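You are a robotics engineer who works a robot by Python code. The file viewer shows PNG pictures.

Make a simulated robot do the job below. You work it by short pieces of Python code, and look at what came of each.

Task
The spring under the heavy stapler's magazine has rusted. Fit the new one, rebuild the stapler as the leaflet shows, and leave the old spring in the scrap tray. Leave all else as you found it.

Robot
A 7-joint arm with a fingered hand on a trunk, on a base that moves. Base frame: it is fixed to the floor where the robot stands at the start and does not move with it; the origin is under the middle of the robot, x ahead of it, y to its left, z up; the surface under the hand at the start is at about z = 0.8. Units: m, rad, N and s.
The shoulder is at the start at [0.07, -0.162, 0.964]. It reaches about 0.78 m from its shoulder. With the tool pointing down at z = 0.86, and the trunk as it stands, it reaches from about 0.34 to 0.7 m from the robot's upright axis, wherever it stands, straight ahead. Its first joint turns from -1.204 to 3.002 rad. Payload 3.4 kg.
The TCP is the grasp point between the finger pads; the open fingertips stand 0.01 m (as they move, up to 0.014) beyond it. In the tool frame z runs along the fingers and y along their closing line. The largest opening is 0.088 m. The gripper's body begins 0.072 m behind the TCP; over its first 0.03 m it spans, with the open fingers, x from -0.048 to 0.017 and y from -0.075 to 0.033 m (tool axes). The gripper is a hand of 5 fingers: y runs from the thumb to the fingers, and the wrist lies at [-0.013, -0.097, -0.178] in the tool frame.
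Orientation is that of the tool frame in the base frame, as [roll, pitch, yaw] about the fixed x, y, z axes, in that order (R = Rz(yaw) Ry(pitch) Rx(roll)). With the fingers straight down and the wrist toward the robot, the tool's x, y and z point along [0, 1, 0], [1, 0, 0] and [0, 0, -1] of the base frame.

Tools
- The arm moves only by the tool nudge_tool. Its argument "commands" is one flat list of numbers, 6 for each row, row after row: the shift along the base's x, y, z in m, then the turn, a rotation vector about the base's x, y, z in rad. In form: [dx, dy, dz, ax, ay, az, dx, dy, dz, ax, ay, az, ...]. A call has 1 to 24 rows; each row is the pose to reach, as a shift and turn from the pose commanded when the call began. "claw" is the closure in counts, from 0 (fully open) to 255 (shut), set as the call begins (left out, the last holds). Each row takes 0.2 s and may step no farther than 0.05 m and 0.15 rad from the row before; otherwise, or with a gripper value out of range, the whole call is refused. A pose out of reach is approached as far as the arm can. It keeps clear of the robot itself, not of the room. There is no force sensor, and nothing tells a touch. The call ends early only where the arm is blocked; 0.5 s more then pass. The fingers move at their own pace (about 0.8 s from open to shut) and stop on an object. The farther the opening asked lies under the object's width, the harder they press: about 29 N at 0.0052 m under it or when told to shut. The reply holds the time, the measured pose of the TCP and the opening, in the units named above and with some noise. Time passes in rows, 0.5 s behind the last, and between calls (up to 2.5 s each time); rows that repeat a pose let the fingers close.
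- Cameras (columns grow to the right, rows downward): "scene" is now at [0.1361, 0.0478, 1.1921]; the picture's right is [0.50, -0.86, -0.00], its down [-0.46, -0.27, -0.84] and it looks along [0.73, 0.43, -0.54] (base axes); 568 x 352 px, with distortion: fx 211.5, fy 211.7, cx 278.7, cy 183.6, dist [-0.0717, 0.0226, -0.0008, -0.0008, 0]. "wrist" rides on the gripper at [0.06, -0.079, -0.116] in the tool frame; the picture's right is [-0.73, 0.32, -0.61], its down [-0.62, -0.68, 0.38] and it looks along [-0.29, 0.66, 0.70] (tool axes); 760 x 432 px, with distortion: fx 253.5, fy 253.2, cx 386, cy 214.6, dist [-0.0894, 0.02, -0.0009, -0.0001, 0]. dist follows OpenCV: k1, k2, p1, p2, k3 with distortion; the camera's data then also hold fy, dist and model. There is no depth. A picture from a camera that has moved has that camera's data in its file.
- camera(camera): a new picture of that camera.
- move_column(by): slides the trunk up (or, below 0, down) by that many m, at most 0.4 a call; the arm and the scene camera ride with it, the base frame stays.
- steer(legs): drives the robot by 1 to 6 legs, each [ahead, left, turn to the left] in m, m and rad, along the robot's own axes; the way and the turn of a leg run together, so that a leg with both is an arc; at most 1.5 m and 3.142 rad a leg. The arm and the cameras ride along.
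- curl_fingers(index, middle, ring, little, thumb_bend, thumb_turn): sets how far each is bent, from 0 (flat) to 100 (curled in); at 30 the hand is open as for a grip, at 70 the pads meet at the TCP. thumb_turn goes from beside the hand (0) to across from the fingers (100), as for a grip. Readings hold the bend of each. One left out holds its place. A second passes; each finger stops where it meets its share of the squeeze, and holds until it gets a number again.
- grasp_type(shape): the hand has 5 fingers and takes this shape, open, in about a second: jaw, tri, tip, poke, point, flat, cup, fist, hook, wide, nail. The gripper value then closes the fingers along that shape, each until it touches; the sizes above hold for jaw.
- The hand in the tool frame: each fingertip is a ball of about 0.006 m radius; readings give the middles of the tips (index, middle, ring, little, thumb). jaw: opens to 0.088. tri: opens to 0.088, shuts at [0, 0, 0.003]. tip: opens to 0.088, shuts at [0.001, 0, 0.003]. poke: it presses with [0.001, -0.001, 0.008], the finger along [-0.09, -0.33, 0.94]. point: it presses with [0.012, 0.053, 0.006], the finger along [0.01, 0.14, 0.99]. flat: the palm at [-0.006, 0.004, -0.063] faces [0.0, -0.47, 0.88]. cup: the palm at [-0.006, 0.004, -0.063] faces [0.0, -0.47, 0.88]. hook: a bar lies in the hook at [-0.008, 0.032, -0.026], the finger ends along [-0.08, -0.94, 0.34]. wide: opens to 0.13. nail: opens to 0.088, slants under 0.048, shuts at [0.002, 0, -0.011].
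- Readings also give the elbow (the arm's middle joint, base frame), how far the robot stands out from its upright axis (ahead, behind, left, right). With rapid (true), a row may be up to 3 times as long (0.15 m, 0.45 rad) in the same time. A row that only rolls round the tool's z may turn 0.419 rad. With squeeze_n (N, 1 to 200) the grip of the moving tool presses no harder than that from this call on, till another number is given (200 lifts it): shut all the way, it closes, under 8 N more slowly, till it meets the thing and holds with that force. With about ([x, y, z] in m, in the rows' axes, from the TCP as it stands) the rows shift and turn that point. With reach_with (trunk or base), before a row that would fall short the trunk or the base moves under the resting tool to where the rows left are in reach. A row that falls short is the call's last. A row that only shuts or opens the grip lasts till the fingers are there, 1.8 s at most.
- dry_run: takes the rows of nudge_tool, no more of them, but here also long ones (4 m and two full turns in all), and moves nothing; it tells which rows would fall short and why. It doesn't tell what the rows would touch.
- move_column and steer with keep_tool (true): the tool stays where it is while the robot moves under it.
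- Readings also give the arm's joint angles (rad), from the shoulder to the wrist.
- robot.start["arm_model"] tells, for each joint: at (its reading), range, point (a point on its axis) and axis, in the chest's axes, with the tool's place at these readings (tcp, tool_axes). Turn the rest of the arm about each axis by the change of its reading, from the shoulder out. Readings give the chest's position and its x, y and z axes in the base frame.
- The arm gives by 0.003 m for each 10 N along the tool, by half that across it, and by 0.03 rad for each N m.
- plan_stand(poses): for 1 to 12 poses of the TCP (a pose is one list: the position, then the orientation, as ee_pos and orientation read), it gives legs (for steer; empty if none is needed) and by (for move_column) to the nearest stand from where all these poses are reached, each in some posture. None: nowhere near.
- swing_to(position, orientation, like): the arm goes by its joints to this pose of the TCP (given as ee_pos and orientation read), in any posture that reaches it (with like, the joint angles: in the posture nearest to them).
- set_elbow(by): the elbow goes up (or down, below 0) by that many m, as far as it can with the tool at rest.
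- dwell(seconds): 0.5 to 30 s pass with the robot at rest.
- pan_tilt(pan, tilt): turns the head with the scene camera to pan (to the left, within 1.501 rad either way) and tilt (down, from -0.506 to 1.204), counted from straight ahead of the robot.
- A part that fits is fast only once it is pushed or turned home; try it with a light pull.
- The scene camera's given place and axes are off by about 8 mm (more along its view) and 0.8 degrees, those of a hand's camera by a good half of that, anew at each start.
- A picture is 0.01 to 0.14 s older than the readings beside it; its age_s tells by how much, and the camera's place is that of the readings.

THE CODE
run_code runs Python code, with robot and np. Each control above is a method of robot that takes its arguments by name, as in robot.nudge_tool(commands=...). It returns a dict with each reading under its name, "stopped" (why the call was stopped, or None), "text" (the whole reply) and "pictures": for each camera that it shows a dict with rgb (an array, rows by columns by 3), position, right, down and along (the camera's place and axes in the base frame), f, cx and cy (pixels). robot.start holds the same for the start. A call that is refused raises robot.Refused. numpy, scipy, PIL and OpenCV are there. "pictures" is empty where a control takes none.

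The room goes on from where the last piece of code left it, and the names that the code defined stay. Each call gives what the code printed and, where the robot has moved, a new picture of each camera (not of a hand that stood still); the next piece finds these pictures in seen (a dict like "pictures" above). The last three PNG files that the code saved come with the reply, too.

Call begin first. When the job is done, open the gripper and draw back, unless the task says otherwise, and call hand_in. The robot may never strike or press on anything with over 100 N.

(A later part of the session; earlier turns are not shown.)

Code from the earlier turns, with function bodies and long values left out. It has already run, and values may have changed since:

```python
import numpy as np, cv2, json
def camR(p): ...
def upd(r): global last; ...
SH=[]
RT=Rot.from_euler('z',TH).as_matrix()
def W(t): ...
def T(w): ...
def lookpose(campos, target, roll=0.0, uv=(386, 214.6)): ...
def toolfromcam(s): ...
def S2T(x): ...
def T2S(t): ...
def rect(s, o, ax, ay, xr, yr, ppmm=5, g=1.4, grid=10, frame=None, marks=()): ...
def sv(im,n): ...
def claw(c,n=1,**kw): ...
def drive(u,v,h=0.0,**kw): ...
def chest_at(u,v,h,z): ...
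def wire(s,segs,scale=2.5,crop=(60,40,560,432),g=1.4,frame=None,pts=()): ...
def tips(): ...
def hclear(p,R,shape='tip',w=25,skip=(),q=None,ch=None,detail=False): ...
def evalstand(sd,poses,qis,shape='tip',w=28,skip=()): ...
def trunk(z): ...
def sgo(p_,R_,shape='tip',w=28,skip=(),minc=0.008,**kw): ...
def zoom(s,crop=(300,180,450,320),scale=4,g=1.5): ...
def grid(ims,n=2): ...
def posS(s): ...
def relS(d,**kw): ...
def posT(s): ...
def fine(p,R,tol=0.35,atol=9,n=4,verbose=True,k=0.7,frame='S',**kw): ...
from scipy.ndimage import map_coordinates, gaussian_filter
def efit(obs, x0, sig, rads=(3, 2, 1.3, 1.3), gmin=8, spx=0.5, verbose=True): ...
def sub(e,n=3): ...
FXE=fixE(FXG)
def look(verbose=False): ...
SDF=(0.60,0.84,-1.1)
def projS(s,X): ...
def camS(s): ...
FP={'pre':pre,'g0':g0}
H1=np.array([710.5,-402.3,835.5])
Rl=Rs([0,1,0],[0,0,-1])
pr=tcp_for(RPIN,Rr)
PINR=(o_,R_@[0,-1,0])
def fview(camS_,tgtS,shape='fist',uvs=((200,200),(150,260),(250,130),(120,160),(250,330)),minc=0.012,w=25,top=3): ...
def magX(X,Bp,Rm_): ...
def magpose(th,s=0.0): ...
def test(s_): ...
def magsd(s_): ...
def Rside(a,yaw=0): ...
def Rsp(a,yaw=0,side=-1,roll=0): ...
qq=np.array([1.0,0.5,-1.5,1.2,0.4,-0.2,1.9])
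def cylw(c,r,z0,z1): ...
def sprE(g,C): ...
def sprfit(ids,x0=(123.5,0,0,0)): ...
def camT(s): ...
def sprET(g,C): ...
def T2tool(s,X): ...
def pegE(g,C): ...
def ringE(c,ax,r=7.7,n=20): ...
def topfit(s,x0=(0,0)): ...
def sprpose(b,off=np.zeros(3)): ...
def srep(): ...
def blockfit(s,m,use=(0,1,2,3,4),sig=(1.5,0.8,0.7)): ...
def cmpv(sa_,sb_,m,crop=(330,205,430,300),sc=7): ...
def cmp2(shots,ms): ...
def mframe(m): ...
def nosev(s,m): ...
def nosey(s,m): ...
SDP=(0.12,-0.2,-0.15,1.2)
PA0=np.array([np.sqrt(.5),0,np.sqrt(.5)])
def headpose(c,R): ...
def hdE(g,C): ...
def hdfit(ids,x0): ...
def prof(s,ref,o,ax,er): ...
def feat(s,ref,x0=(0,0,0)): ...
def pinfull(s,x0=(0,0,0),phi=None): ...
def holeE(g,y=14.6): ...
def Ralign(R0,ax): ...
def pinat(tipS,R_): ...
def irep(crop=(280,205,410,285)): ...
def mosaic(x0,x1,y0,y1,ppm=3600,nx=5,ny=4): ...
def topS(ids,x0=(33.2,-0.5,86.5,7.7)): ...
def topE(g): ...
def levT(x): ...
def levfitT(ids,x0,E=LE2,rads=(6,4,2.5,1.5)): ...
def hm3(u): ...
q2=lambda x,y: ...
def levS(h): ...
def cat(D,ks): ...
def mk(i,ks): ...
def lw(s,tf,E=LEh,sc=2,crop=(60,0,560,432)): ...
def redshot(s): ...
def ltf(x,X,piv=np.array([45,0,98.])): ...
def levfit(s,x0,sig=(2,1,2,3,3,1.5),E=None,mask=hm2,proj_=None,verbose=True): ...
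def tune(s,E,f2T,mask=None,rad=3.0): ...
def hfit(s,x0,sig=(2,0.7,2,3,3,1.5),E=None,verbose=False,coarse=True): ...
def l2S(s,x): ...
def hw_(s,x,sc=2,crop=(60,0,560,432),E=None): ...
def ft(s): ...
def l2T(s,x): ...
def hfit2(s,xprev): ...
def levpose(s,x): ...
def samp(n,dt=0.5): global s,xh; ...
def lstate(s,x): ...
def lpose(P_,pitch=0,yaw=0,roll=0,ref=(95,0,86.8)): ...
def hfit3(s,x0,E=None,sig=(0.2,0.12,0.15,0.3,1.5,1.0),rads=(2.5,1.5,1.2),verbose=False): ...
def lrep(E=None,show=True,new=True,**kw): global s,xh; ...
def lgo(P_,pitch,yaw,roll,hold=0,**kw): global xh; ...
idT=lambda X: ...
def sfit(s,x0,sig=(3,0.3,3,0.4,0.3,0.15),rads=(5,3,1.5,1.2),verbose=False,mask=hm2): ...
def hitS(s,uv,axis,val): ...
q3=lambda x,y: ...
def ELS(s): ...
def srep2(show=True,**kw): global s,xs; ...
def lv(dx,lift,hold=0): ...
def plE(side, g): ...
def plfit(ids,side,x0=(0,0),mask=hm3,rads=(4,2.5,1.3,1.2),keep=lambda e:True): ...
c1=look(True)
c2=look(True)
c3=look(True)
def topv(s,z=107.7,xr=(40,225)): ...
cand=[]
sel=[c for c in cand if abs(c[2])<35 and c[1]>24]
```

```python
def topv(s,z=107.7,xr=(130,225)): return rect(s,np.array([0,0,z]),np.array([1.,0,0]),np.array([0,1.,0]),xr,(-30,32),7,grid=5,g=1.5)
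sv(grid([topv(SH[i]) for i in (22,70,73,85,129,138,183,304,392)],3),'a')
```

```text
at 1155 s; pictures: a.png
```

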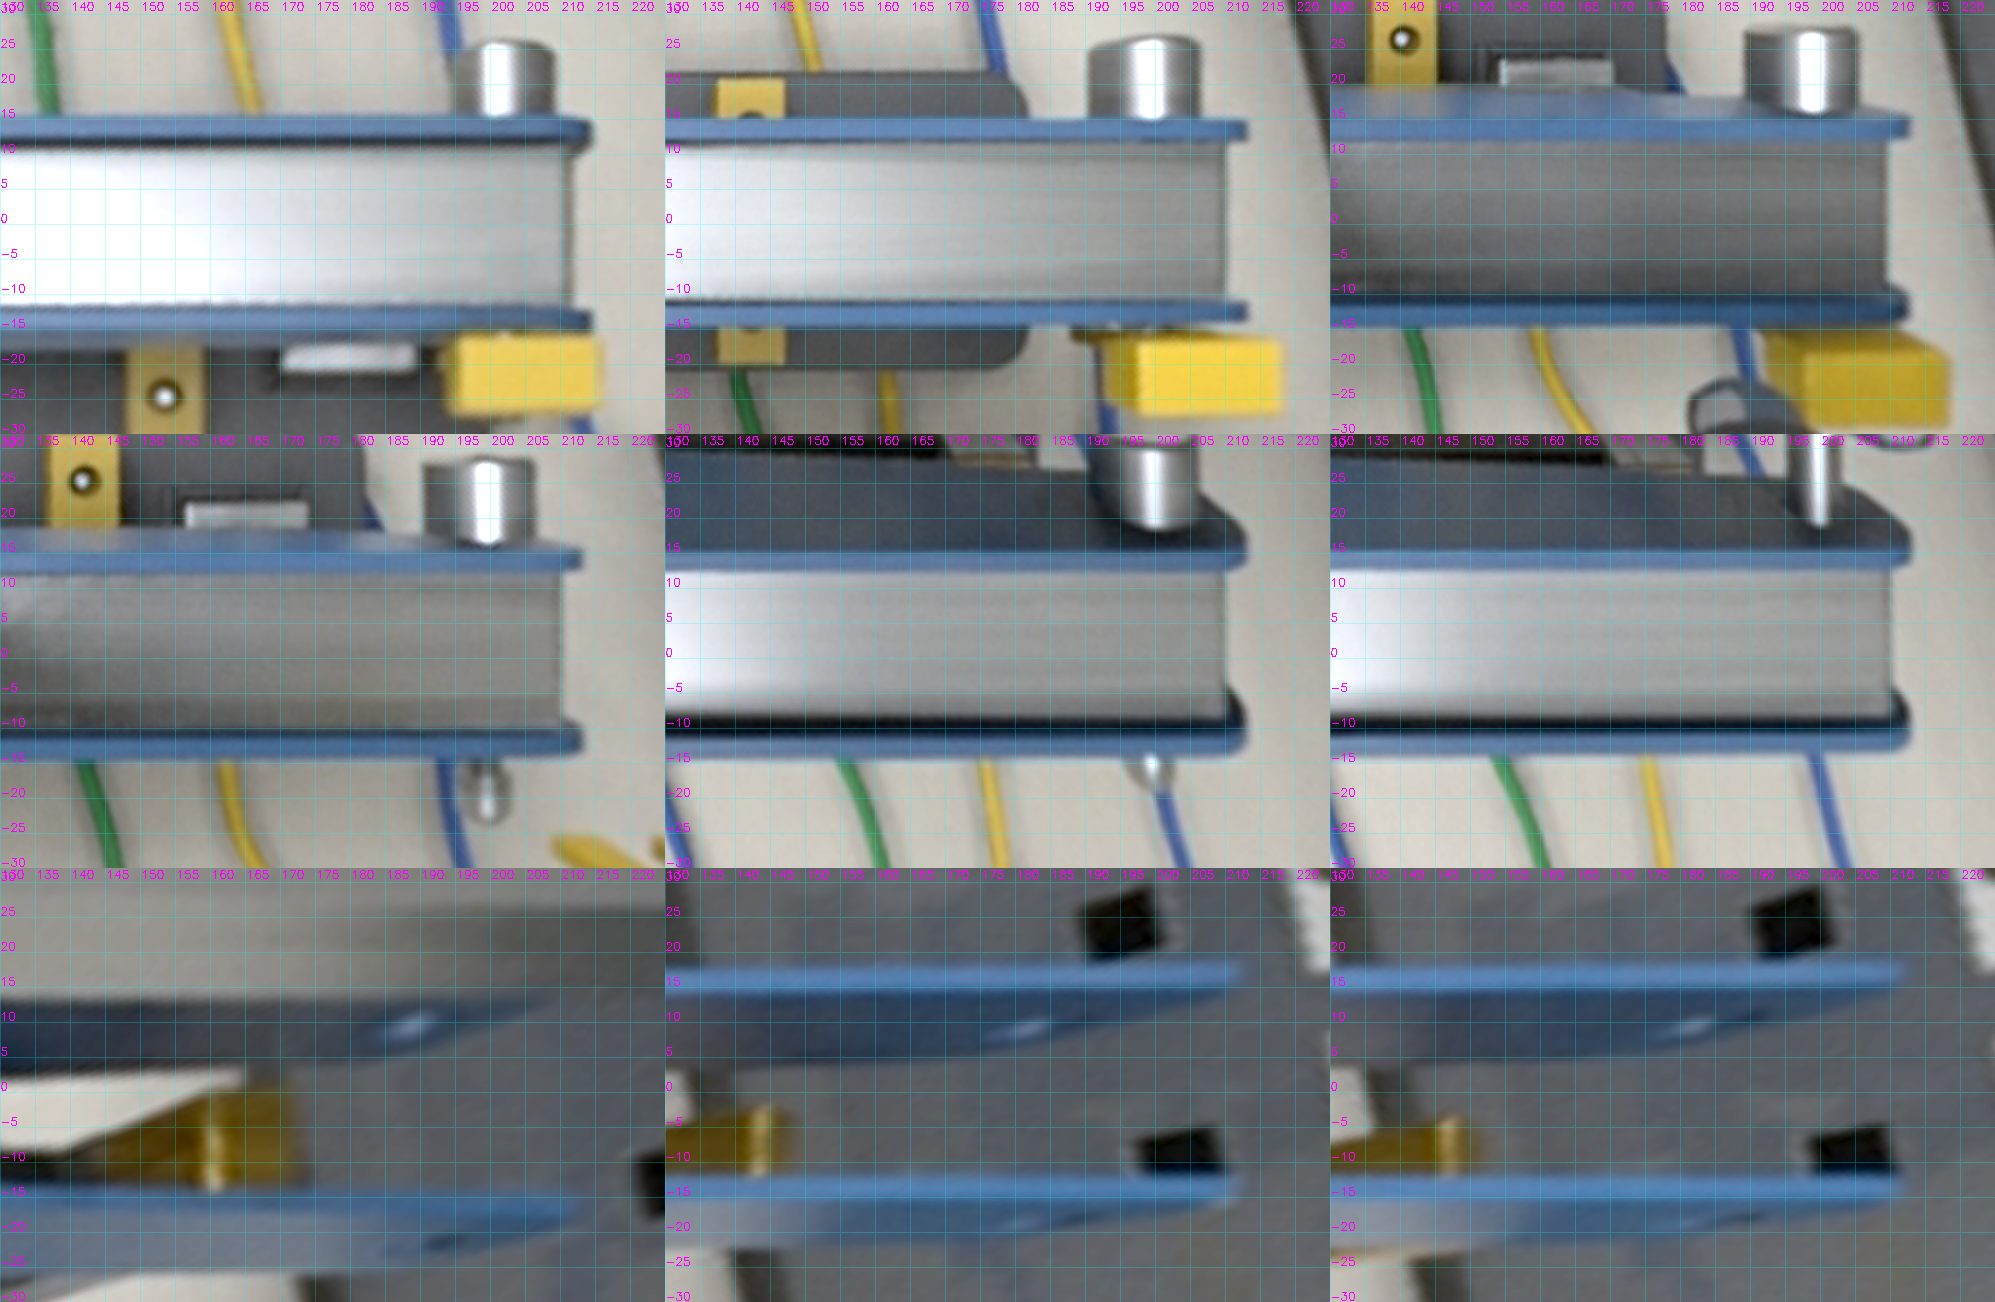

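```python
def noseE(side,g):
    # top edges of one plate for x 90..205; g = outer y at x=90, at x=205
    E=[]
    for off in (0,-3.0*side): E+=sub([(90,g[0]+off,107.5),(205,g[1]+off,107.95)],6)
    return np.array(E)
def nosefit(s,side,g0,rads=(2,1.3,1.2),mask=hm3):
    return efit([(s,lambda g:projS(s,noseE(side,g).reshape(-1,3)).reshape(-1,2,2),mask)],g0,(1.5,1.5),rads=rads,gmin=4,verbose=False)
print(nosefit(c3,1,(16.7,18.3)),nosefit(c3,-1,(-15.4,-16.2)),'orig',nosefit(SH[70],1,(15,15.2)),nosefit(SH[70],-1,(-14.3,-13.8)),nosefit(SH[22],1,(15,15.2)),nosefit(SH[22],-1,(-14.3,-14.5)))
claw(105,3); tips()
pN=S2T([188,1.0,101]); print(hclear(pN,Rl,'tip',50,detail=True))
sgo(S2T([188,1.0,135]),Rl,'tip',50); s=fine(S2T([188,1.0,122]),Rl,tol=0.6,n=3)
s=fine(pN,Rl,tol=0.5,n=3); d0=s
sv(np.hstack([zoom(s,(200,150,520,400),3,1.7),cv2.resize(topv(s,xr=(110,225)),None,fx=750/434,fy=750/434)[:750,:1000]]),'a')
```

```text
[16.7217 18.4755] [-15.6598 -16.4843] orig [14.9898 15.2994] [-13.7225 -13.6494] [15.498  15.6573] [-14.6255 -14.472 ]
w 0.0492 tips [[-0.2, 31.8, 3.1], [-7.4, -3.1, -39.0], [-21.1, -5.9, -46.1], [-30.1, -6.3, -52.0], [0.0, -32.4, 1.8]]
{'plR': np.float64(9.4), 'plL': np.float64(11.4), 'lever': np.float64(13.0), 'mag': np.float64(15.9)}
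at T [0.7365 0.1942 0.9367] err mm(T) [-0.4  0.8  1.7] ang [-0.001 -0.002  0.   ] w 0.0492 q [1.306, 0.651, -1.573, 1.169, 1.836, -0.794, -0.688]
 fine 558 n 13 errS [-0.72  0.59  1.14] [-1.7 -0.9  0.4]
 fine 559 n 24 errS [0.03 0.05 0.72] [-2.5 -0.5  0.8]
 fine 560 n 26 errS [0.25 0.4  0.85] [-2.6 -0.5  0.3]
 fine 561 n 14 errS [-0.8   0.31  0.68] [-1.5 -1.5  1.3]
 fine 562 n 12 errS [ 1.04  0.06 -0.18] [-2.6 -0.7  0.1]
 fine 563 n 14 errS [ 0.86  0.19 -0.23] [-2.5 -0.7  1. ]
at 1161 s; pictures: scene, wrist, a.png
```

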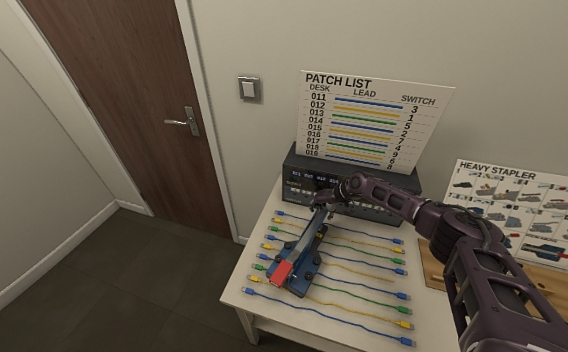

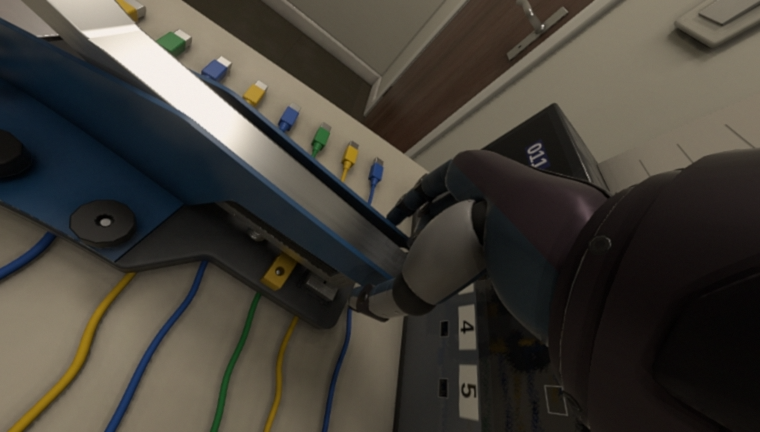

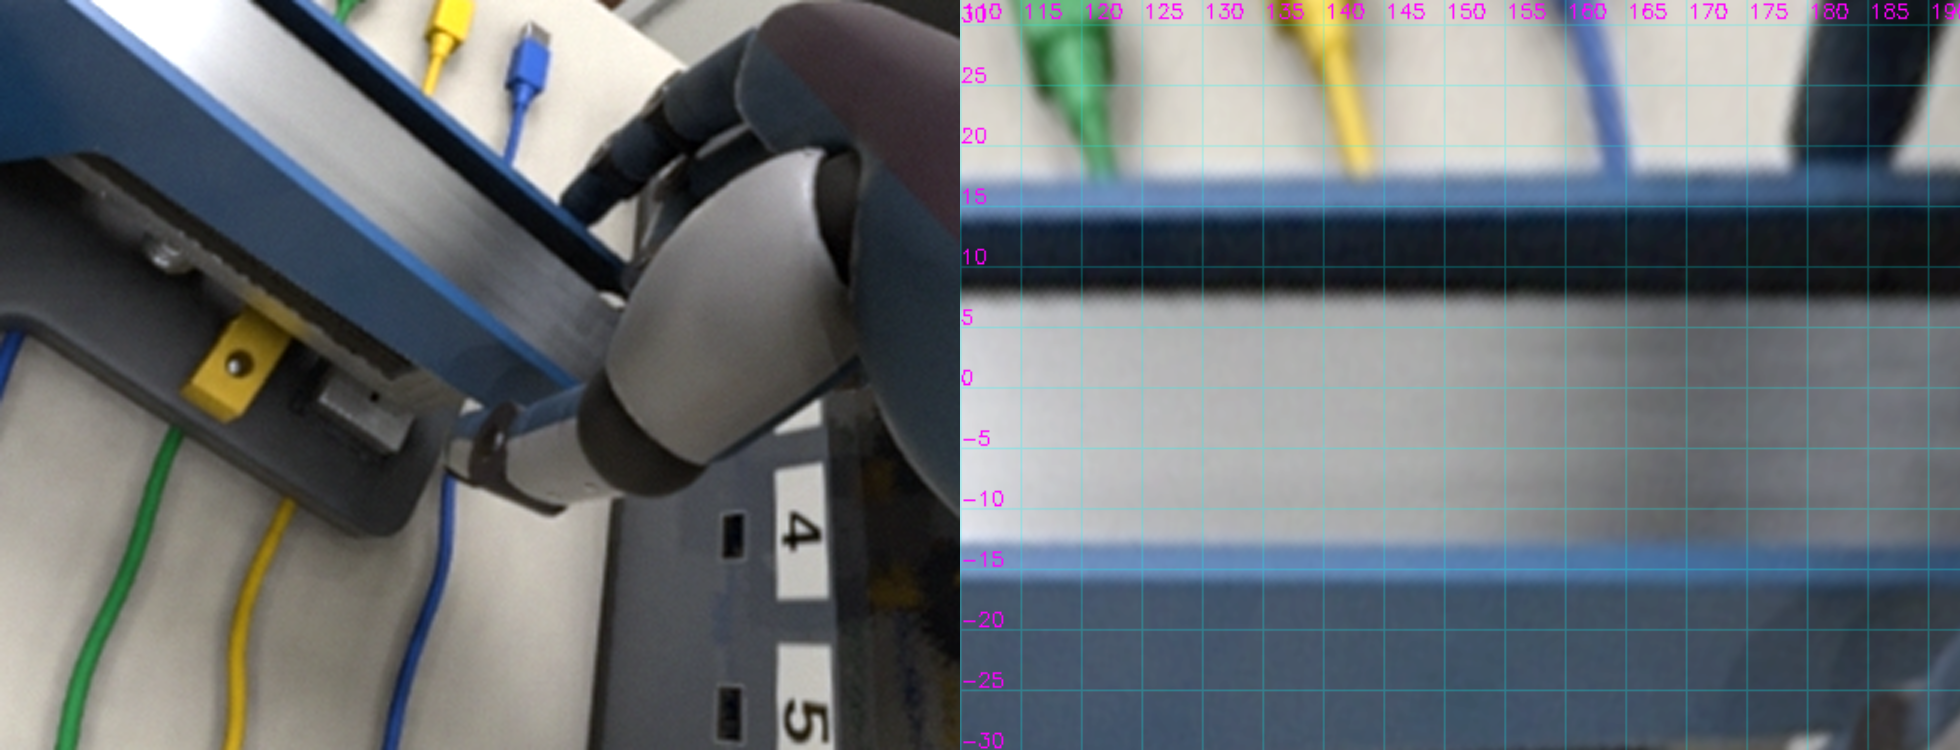

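```python
gl,gr=np.array([16.7,18.4]),np.array([-15.6,-16.4]); ims=[]
def prep2():
    global s,gl,gr
    s=look(); best_=[]
    for side,g in ((1,gl),(-1,gr)):
        c=[]
        for d in np.arange(-4.5,4.6,0.25):
            g0=g+np.array([0.55*d,d]); S_=projS(s,noseE(side,g0).reshape(-1,3)).reshape(-1,2,2); m=S_.mean(1); dd=S_[:,1]-S_[:,0]; n_=np.c_[-dd[:,1],dd[:,0]]/np.linalg.norm(dd,axis=1)[:,None]
            ok=[k for k in range(6) if hm3(m[k]) and hm3(m[k+6])]; mid=(m[ok]+m[[k+6 for k in ok]])/2; w=(m[ok]-m[[k+6 for k in ok]])
            f=lambda U:(lambda c:(c[:,2]-c[:,0]))(np.stack([map_coordinates(s['rgb'][...,j].astype(float),[U[:,1],U[:,0]],order=1) for j in range(3)],-1))
            c.append(((f(mid+0.3*w)+f(mid-0.3*w)-f(mid+0.8*w)-f(mid-0.8*w)).mean(),g0))
        best_.append(nosefit(s,side,max(c,key=lambda x:x[0])[1],rads=(1.2,1.2)))
    gl,gr=best_; print(s['id'],'L',gl.round(1),'R',gr.round(1),'tcp',posS(s).round(1),(np.array(s['fingertips'])[[0,4]]*1000).round(1).tolist())
    ims.append(wire(s,list(noseE(1,gl))+list(noseE(-1,gr)),3,(220,130,450,330),1.7))
prep2(); claw(135,3); claw(255,8,squeeze_n=6); prep2()
sv(grid(ims),'a')
```

```text
564 L [16.8 18. ] R [-15.6 -16.4] tcp [188.9   1.1 100.7] [[-0.2, 31.8, 3.1], [0.0, -32.4, 1.8]]
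565 L [16.5 17.4] R [-15.5 -16. ] tcp [188.1   1.  100.4] [[0.8, 20.6, 3.9], [0.2, -23.3, 2.9]]
at 1170 s; pictures: scene, wrist, a.png
```

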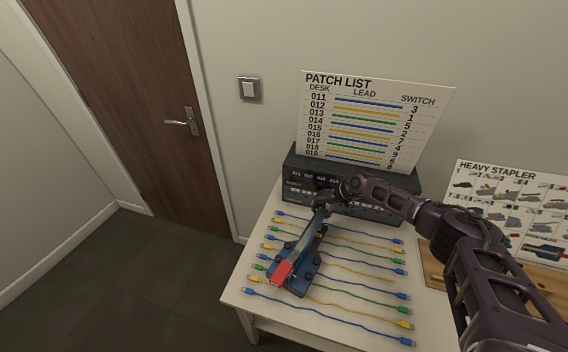

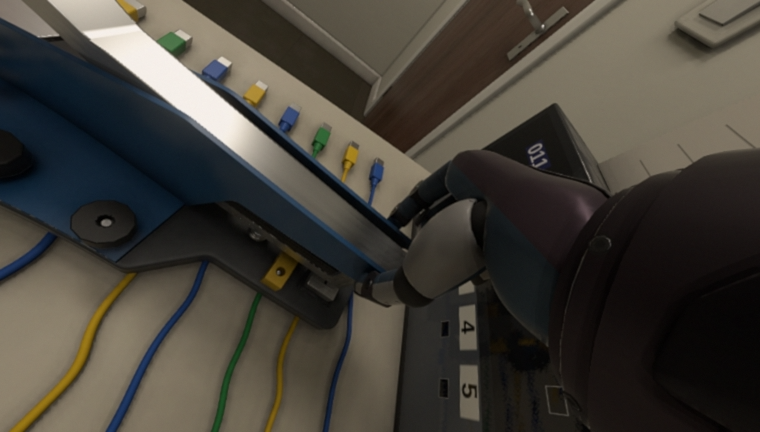

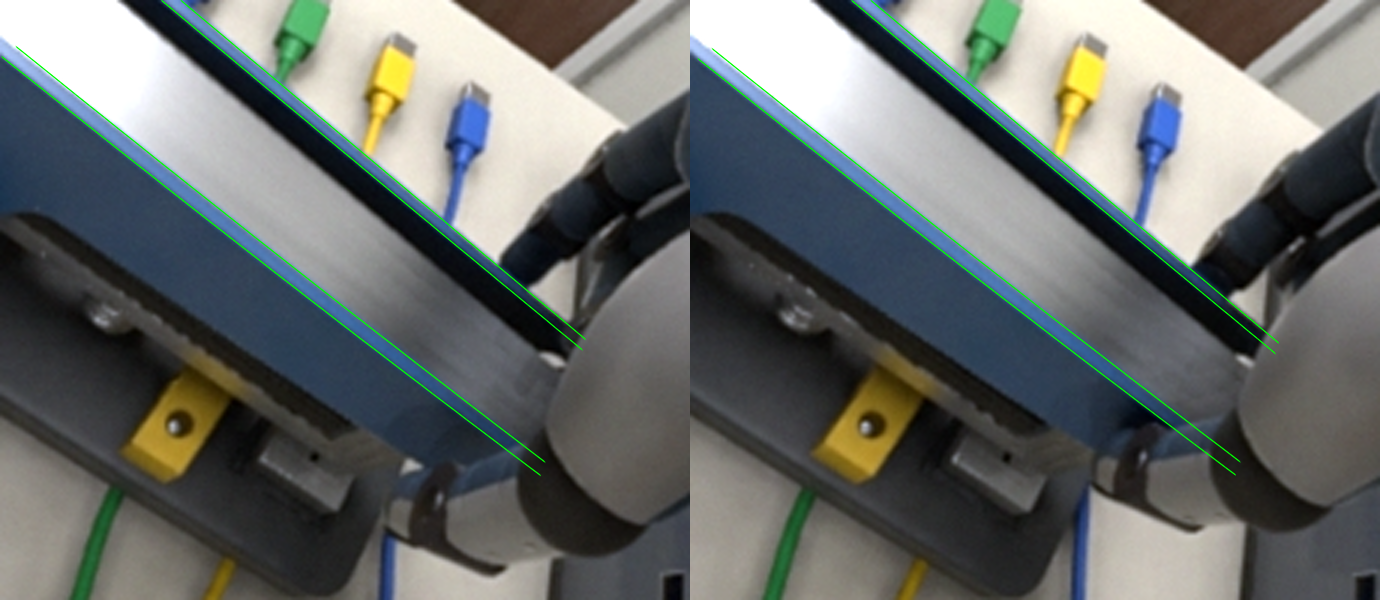

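```python
ims=[]
for f_ in (10,14,18):
    claw(255,6,squeeze_n=f_); prep2()
    if gl[1]-gr[1]<29.6: break
sv(grid(ims),'a')
```

```text
566 L [16.5 17.1] R [-15.2 -15.5] tcp [187.6   1.1 100.5] [[-0.5, 19.9, 2.3], [-0.8, -22.3, 2.6]]
567 L [15.9 16.2] R [-15.4 -15.4] tcp [188.1   1.1 100.2] [[1.2, 18.8, 3.5], [-0.8, -22.3, 2.6]]
568 L [16.1 15.6] R [-14.4 -13.6] tcp [187.2   0.7 101.7] [[-0.8, 16.3, 3.2], [0.1, -20.0, 2.0]]
at 1180 s; pictures: scene, wrist, a.png
```

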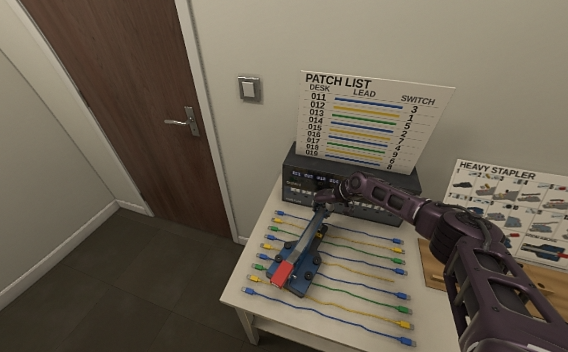

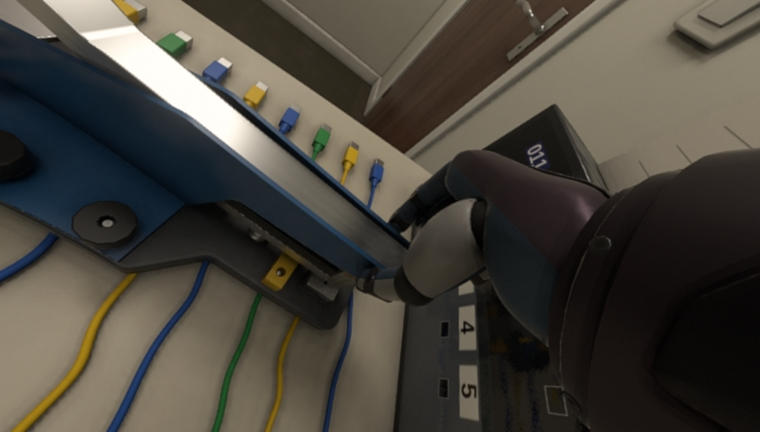

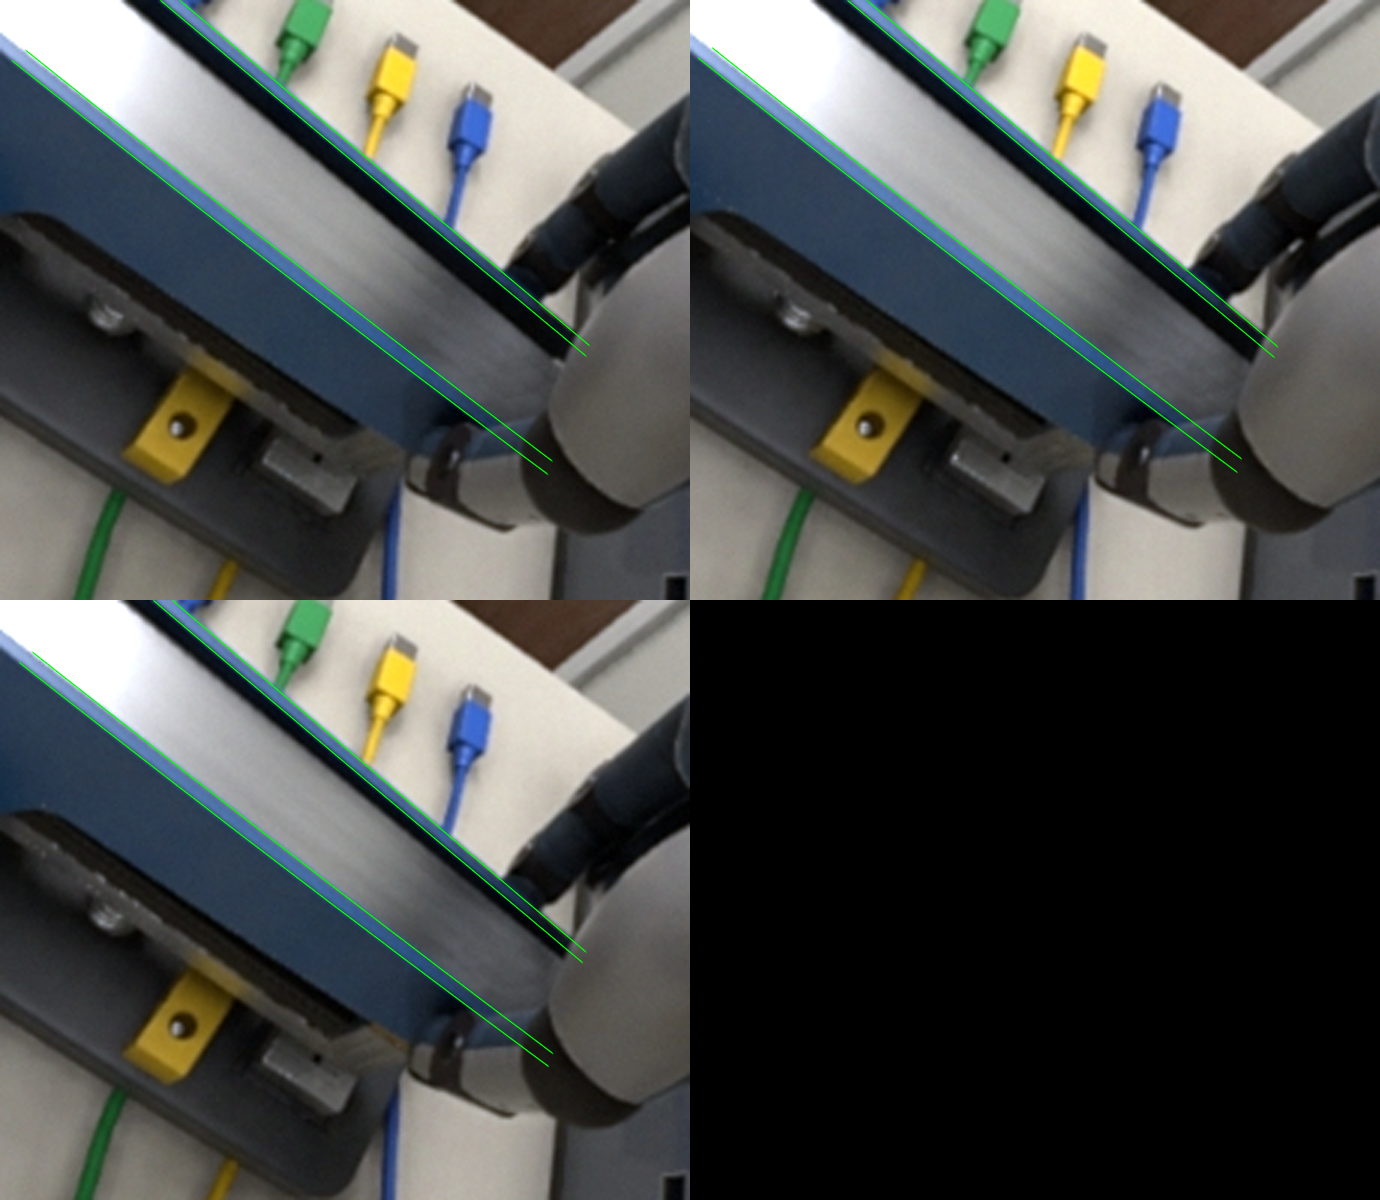

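```python
ims=[]
claw(135,3); claw(105,3); prep2()
relS([0,0,35]); sgo(S2T([205,78,140]),Rl,'tip',50,hold=1); prep2(); c4=s
sv(np.vstack([topv(c4,xr=(40,225)),topv(SH[70],xr=(40,225))]),'a')
```

```text
569 L [16.  15.8] R [-14.5 -13.6] tcp [188.    1.4 100.7] [[-0.4, 30.6, 3.5], [0.0, -32.0, 3.1]]
at T [0.736  0.1926 0.9356] err mm(T) [-0.9 -0.8 -0.4] ang [-0.003 -0.     0.001] w 0.0507 q [1.304, 0.651, -1.58, 1.164, 1.847, -0.791, -0.7]
at T [0.7705 0.2644 0.94  ] err mm(T) [-2.4  0.9 -0. ] ang [-0.001  0.002  0.001] w 0.0506 q [1.311, 0.326, -1.497, 0.698, 1.897, -0.895, -0.853]
570 L [15.9 16.1] R [-14.4 -13.8] tcp [203.3  77.4 140.4] [[-0.4, 30.6, 3.5], [0.0, -32.0, 3.1]]
at 1186 s; pictures: scene, wrist, a.png
```

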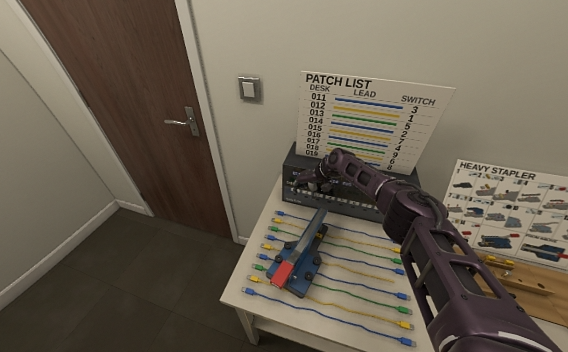

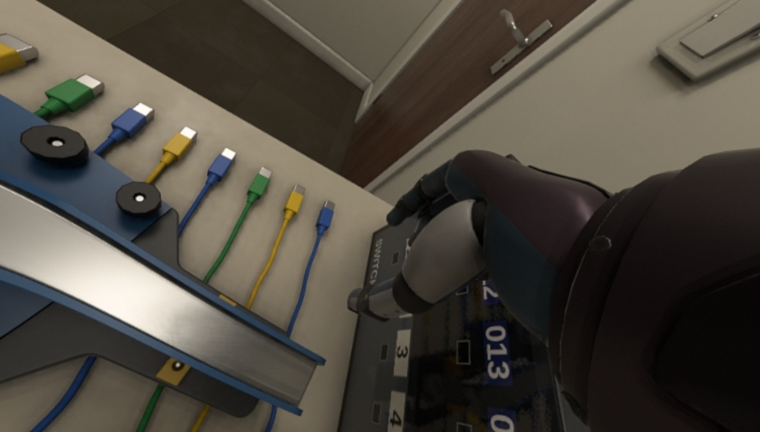

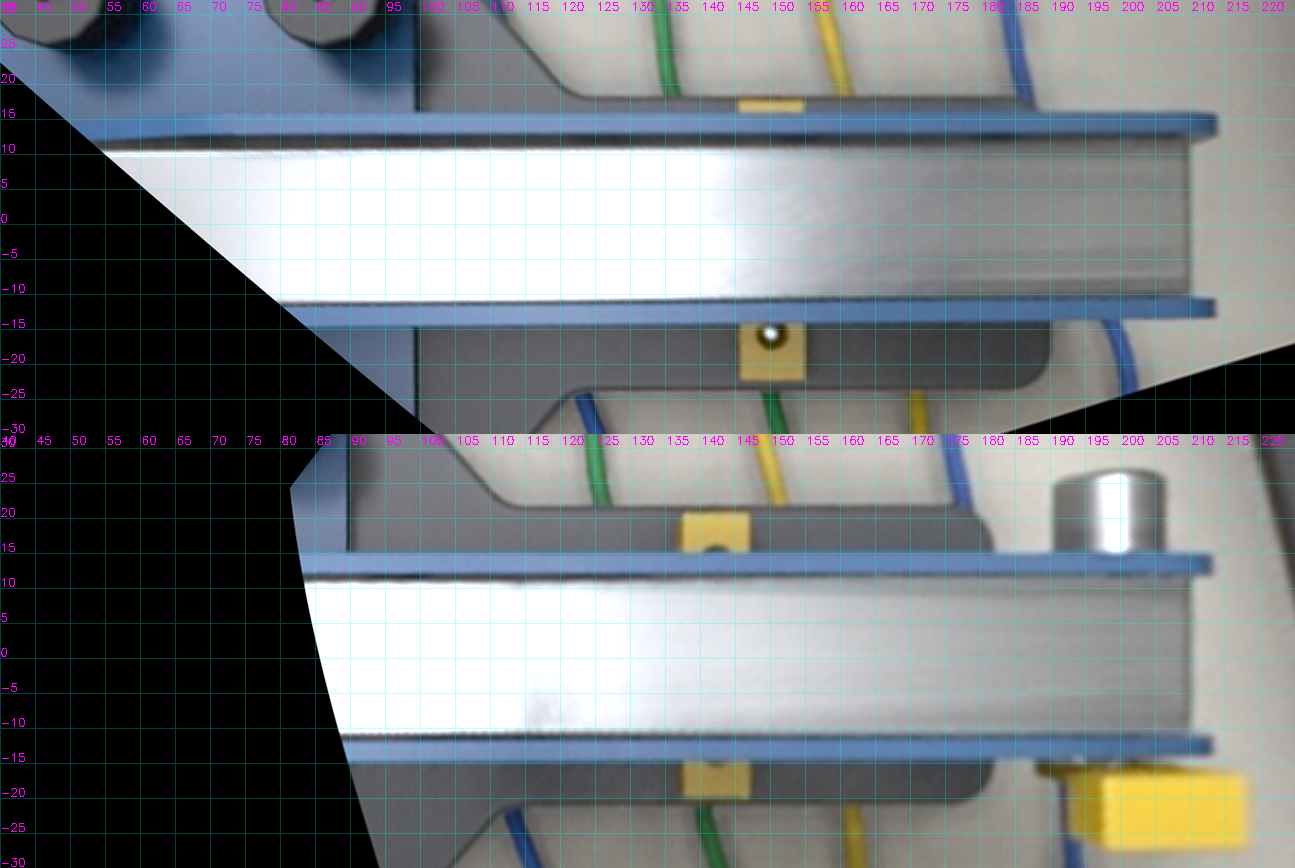

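```python
print(camS(SH[47]),posS(SH[47]),SH[47]['joint angles'],SH[47]['robot x, y, heading'],SH[47]['chest position'])
print(camS(SH[408]),posS(SH[408]),SH[408]['joint angles'],SH[408]['robot x, y, heading'],SH[408]['chest position'])
sgo(S2T([150,0,210]),Rl,'tip',50)
upd(robot.grasp_type(shape='fist'))
def fv2(camS_,tgtS,sds,qis,uvs=((200,200),(150,260),(250,130),(270,230),(300,300)),minc=0.01,shape='fist',top=4):
    out=[]
    for uv in uvs:
        for ro in np.arange(-3.1,3.1,0.25):
            p_,R_=lookpose(S2T(camS_),S2T(tgtS),ro,uv=uv); c=hclear(p_,R_,shape,25)
            if c[0]<minc: continue
            for sd in sds:
                m,qs=evalstand(sd,[(p_,R_)],qis)
                if m>0.15:
                    c2=hclear(p_,R_,shape,25,q=qs[0],ch=chest_at(*sd))
                    if c2[0]>minc: out.append((min(m,0.4)+min(c2[0],0.025)*10,sd,p_,R_,qs[0],ro,uv,c2,m))
    out.sort(key=lambda x:-x[0])
    for o in out[:top]: print(o[1],T2S(o[2]).round(0),o[4].round(2),round(o[5],2),o[6],o[7],round(o[8],2))
    return out
o=fv2([204,-135,95],[204,0,95],[(0.10,0.20,0,1.18),(0.125,0.15,0.3,1.2)],[qq])
```

```text
[ 140.6141 -191.1067  110.2211] [205.861  -56.9148 159.8462] [1.124, 0.534, -1.457, 1.005, 0.168, 0.702, 0.131] [0.0251, 0.1797, 0.319] [0.0266, 0.1806, 1.1856]
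[ 125.4231 -136.9114   67.1168] [227.2201 -30.4616 122.1901] [0.785, 0.239, -0.63, 0.649, -0.419, 0.918, 0.604] [0.0344, 0.2105, 0.316] [0.0331, 0.2132, 1.1964]
at T [0.6988 0.2027 1.0094] err mm(T) [-1.   0.6 -0.6] ang [-0.003 -0.001  0.   ] w 0.0506 q [1.477, 0.757, -1.63, 1.482, 1.744, -0.833, -0.391]
(0.125, 0.15, 0.3, 1.2) [181.  -9. 186.] [ 1.07  0.86 -1.71  1.27 -2.43 -1.    1.81] -2.6 (250, 130) (np.float64(0.0424193420442676), 'plR') 0.41
(0.125, 0.15, 0.3, 1.2) [204.  -9. 189.] [ 1.06  0.85 -1.66  1.23 -2.42 -0.97  2.08] -2.35 (250, 130) (np.float64(0.04407727557435139), 'plugs') 0.44
(0.125, 0.15, 0.3, 1.2) [227.  -9. 186.] [ 0.48  0.41 -0.1   1.17 -0.91  1.01  0.12] -2.1 (250, 130) (np.float64(0.04456425848462211), 'plugs') 0.4
(0.125, 0.15, 0.3, 1.2) [268.  -9. 164.] [ 0.61  0.41 -0.11  0.95 -0.96  0.99  0.57] -1.6 (250, 130) (np.float64(0.037064362359714415), 'panel') 0.42
at 1189 s; pictures: scene, wrist
```

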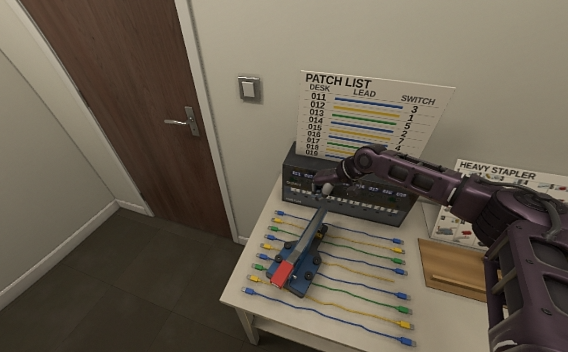

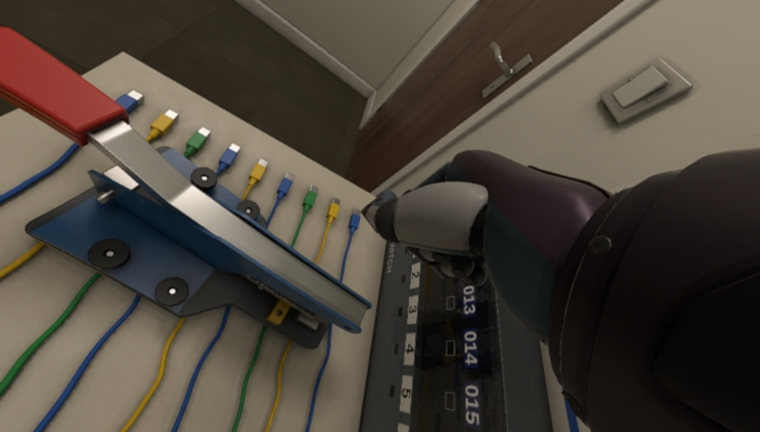

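```python
o=fview([204,-110,95],[204,0,95],uvs=((250,130),(200,200),(150,260),(150,120),(300,100)),top=5)
```

```text
[204, -110, 95] [271.  17. 158.] [ 1.15  0.61 -1.93  0.87  1.09  0.87 -0.65] -1.85 (300, 100) (np.float64(0.029151485066261203), 'panel') 0.54
[204, -110, 95] [254.  17. 173.] [ 0.81  0.64 -1.19  0.99  0.41  0.7  -0.69] -2.1 (300, 100) (np.float64(0.04322269252190681), 'panel') 0.65
[204, -110, 95] [227.  16. 186.] [ 1.02  0.65 -1.67  0.91  0.75  1.05 -0.79] -2.1 (250, 130) (np.float64(0.04456425848462211), 'plugs') 0.37
[204, -110, 95] [204.  16. 189.] [ 0.79  0.65 -1.21  0.98  0.29  0.97 -0.87] -2.35 (250, 130) (np.float64(0.04407727557435117), 'plugs') 0.44
[204, -110, 95] [233.  17. 183.] [ 0.61  0.57 -0.79  1.06 -0.04  0.71 -0.72] -2.35 (300, 100) (np.float64(0.045396133799375925), 'plugs') 0.64
at 1189 s; pictures: none, as the robot has not moved
```

```python
pV,RV=o[2][1],o[2][2]
sgo(pV+[0,0,0.015],RV,'fist',25,step=0.025,astep=0.08); s=fine(pV,RV,tol=0.6,n=3); print(camS(s)); e1=s
def sidev(s,y=-13.7,xr=(170,225),zr=(70,115),pp=14,g=1.8): return rect(s,np.array([0,y,0]),np.array([1.,0,0]),np.array([0,0,1.]),xr,zr,pp,grid=5,g=g)
sv(sidev(s),'a'); sv(zoom(s,(0,0,560,432),2.5,1.6),'b')
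```

```text
at T [0.7788 0.1975 0.9982] err mm(T) [ 0.2 -0.7 -2.6] ang [ 0.004  0.002 -0.004] w 0.0808 q [0.995, 0.696, -1.58, 1.002, 0.684, 0.976, -0.778]
 fine 571 n 31 errS [-0.36 -0.91 -1.97] [ 3.3  2.9 -3.2]
 fine 572 n 22 errS [0.65 1.12 0.75] [ 1.7  3.9 -2.9]
 fine 573 n 25 errS [-0.22 -0.93 -0.32] [ 1.9  4.  -4. ]
[ 202.9005 -110.6683   94.5438]
at 1196 s; pictures: scene, wrist, a.png, b.png
```

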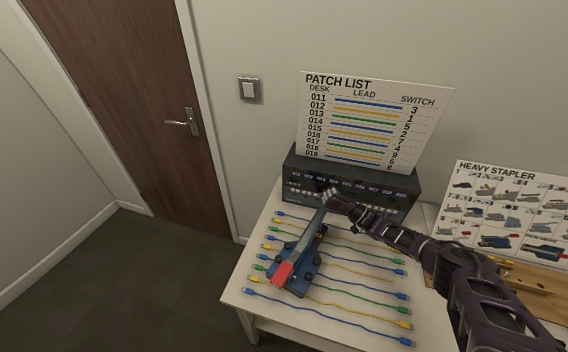

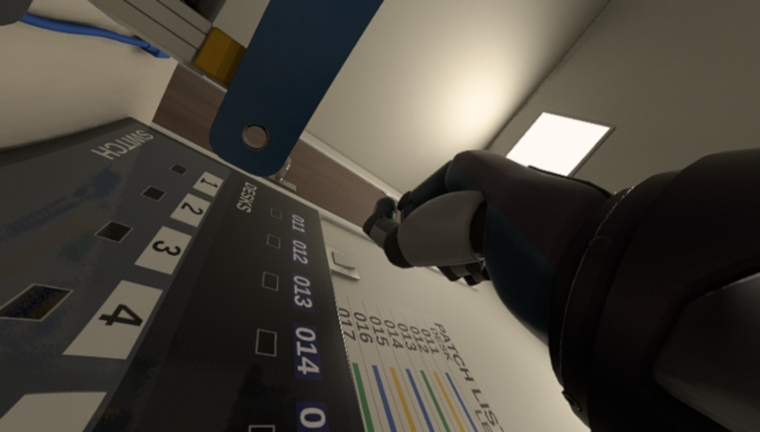

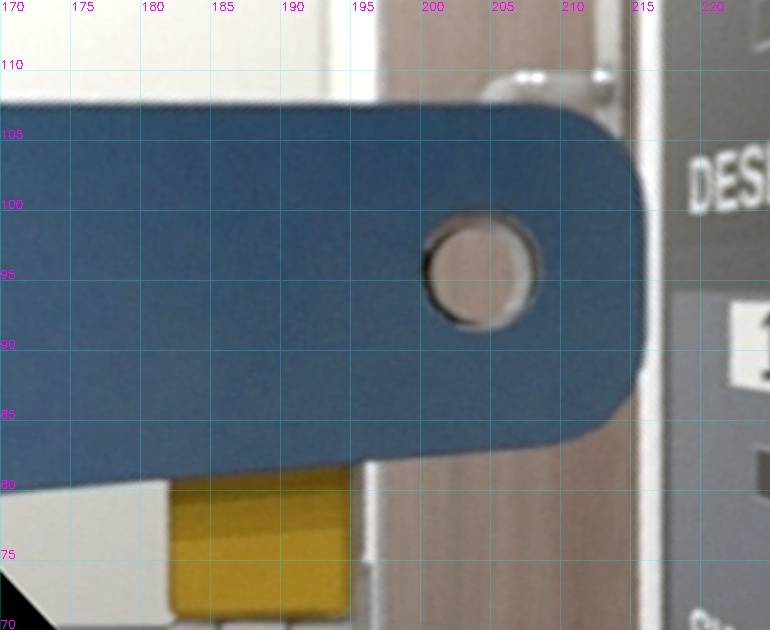

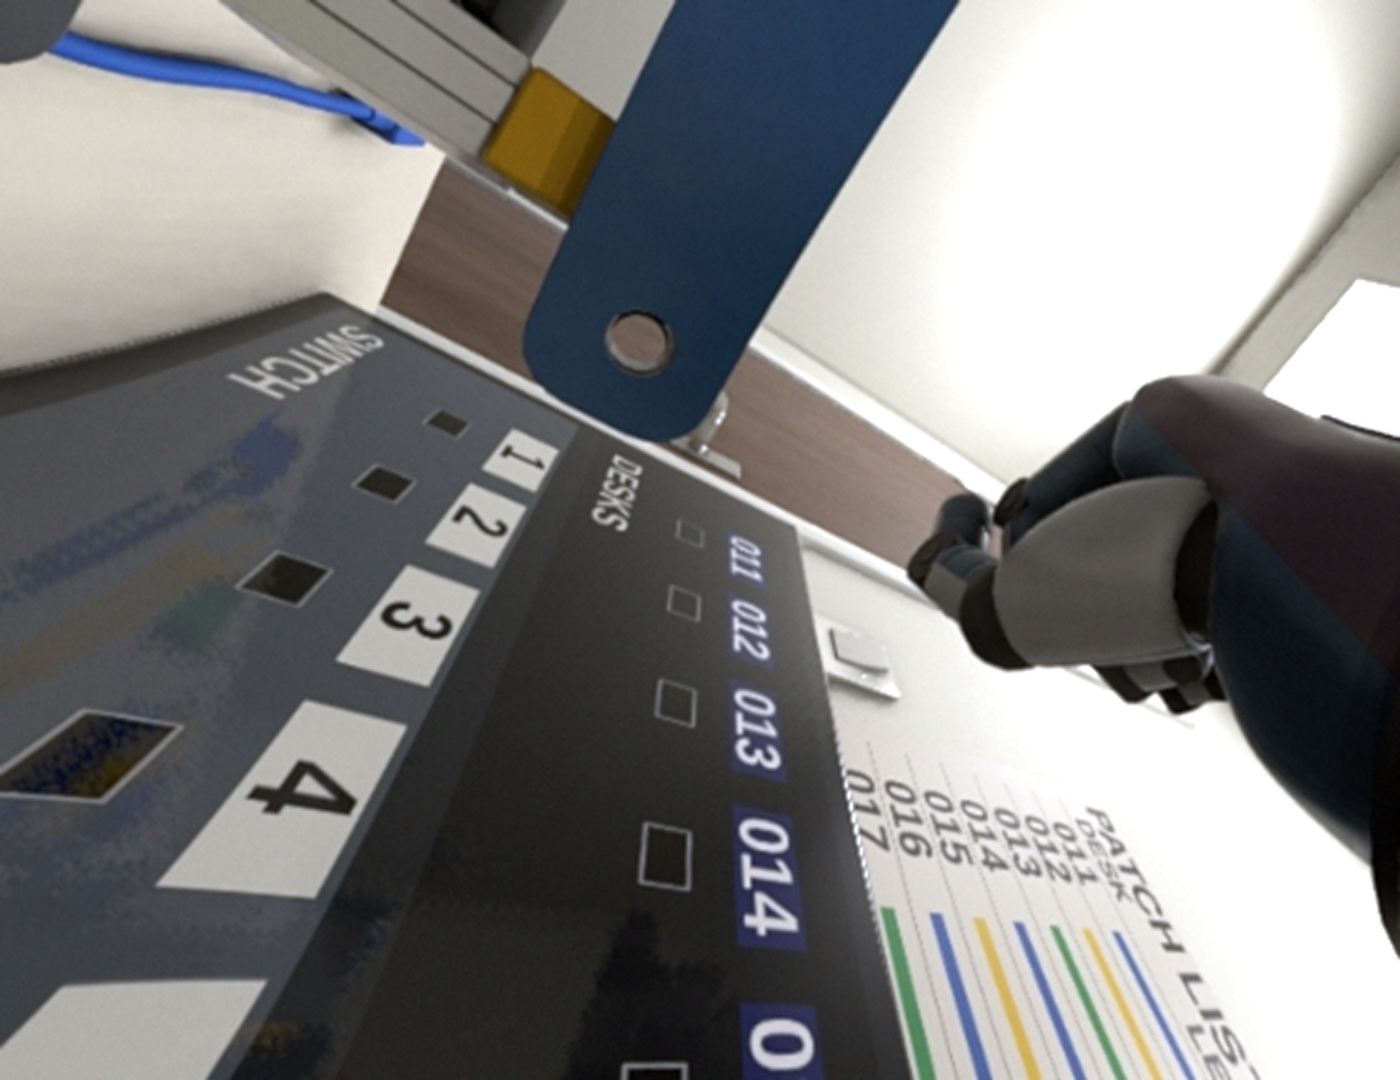

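```python
def info(s):
    x,y,h=s['robot x, y, heading']; b=T(np.array([x,y,0])); tp,tR=toolfromcam(s)
    print(s['id'],'base',b[:2].round(3),round(h-np.radians(18.5),2),'chest',s['chest position'][2],'T',posT(s).round(1),'S',posS(s).round(1),'q',np.round(s['joint angles'],2),'z',(RT.T@tR)[:,2].round(2),'y',(RT.T@tR)[:,1].round(2))
for k,v in FP.items():
    try: print(k,end=' '); info(v)
    except Exception as e: print(type(v))
for i in list(range(409,428)): 
    if SH[i]['rgb'].shape[1]==760: info(SH[i])
print(PA0,PINR,H1,SDP,SDF, pr, FXE.shape if hasattr(FXE,'shape') else len(FXE))
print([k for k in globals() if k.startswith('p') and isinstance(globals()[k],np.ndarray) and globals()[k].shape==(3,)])
```

```text
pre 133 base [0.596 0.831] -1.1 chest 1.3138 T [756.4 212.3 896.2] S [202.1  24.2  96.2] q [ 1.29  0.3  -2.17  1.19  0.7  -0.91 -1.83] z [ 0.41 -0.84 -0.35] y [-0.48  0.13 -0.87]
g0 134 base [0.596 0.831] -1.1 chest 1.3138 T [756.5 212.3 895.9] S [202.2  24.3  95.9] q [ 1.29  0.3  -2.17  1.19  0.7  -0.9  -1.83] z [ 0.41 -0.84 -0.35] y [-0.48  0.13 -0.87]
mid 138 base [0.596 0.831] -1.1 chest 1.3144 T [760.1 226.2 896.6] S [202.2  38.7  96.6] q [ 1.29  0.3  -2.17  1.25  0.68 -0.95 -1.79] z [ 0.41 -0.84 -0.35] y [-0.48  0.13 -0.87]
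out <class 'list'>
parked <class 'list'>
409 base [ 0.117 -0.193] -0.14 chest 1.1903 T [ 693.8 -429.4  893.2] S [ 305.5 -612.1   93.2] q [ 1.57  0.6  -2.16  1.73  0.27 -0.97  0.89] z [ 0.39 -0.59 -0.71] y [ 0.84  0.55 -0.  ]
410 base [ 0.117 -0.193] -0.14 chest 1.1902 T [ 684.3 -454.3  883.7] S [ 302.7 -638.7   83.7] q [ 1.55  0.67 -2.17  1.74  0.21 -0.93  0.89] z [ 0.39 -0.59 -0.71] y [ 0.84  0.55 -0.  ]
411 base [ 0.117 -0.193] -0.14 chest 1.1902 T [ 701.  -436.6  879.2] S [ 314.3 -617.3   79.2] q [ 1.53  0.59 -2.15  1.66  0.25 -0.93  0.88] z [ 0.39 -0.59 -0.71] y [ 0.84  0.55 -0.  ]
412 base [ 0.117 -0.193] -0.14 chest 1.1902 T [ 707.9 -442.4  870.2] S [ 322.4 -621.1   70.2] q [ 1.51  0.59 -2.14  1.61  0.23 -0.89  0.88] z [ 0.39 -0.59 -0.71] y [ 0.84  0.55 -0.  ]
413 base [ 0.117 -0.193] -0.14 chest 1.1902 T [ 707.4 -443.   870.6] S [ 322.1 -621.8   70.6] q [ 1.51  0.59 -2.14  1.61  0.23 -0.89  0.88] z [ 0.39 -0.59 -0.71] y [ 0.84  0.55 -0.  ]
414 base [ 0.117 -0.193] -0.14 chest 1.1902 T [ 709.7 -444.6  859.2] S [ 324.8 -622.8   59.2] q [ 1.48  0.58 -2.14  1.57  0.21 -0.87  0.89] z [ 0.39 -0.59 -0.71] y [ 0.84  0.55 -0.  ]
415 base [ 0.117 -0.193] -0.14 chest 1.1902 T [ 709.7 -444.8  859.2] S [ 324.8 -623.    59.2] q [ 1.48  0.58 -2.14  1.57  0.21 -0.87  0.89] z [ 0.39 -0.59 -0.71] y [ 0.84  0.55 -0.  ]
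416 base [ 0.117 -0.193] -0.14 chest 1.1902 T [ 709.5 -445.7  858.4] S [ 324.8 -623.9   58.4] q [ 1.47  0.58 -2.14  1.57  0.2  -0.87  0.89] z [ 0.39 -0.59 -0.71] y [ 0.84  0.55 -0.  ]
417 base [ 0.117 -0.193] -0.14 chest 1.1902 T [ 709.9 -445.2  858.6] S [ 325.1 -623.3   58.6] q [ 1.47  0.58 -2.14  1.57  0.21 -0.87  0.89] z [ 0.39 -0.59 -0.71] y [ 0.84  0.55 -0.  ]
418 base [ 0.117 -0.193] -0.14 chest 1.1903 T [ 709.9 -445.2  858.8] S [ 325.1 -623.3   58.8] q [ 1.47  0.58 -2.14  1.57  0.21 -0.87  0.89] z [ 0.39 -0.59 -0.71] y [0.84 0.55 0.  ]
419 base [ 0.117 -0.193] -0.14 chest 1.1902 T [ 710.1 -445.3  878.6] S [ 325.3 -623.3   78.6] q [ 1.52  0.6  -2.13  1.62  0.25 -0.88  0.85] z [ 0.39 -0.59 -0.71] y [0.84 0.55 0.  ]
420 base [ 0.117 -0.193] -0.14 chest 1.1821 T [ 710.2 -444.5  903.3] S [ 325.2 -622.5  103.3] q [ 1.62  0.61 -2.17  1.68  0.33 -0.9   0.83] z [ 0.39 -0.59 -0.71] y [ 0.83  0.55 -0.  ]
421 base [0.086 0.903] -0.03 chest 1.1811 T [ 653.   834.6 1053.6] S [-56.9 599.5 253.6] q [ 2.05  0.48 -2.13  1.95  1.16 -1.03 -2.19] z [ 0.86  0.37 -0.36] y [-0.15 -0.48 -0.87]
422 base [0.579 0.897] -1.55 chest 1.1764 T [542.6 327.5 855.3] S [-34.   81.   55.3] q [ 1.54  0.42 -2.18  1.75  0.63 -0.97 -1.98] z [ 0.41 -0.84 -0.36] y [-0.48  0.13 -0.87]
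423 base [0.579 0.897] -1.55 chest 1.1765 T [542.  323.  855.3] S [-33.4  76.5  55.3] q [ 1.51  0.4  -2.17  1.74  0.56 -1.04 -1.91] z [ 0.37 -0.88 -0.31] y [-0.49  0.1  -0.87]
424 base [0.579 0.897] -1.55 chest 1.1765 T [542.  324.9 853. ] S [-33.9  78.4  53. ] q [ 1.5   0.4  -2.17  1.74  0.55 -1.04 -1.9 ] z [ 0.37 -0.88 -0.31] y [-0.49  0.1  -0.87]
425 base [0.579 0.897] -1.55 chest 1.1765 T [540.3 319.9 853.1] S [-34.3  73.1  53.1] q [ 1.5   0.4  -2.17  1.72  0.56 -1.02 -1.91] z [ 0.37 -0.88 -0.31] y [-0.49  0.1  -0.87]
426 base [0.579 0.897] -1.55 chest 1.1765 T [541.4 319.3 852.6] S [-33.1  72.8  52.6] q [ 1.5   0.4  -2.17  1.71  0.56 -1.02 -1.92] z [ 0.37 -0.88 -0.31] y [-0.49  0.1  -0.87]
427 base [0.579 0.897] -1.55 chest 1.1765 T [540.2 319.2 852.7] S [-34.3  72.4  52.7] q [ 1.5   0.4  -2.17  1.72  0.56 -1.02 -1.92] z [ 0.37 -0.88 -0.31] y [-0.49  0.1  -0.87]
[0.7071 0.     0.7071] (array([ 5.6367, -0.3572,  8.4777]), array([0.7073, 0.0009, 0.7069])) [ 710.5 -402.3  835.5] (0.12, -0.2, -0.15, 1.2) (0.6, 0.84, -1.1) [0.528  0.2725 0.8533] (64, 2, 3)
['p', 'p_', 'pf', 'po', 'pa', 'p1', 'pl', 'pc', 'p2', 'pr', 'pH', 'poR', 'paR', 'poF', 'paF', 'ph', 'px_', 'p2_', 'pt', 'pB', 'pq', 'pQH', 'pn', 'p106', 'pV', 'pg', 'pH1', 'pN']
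at 1196 s; pictures: none, as the robot has not moved
```

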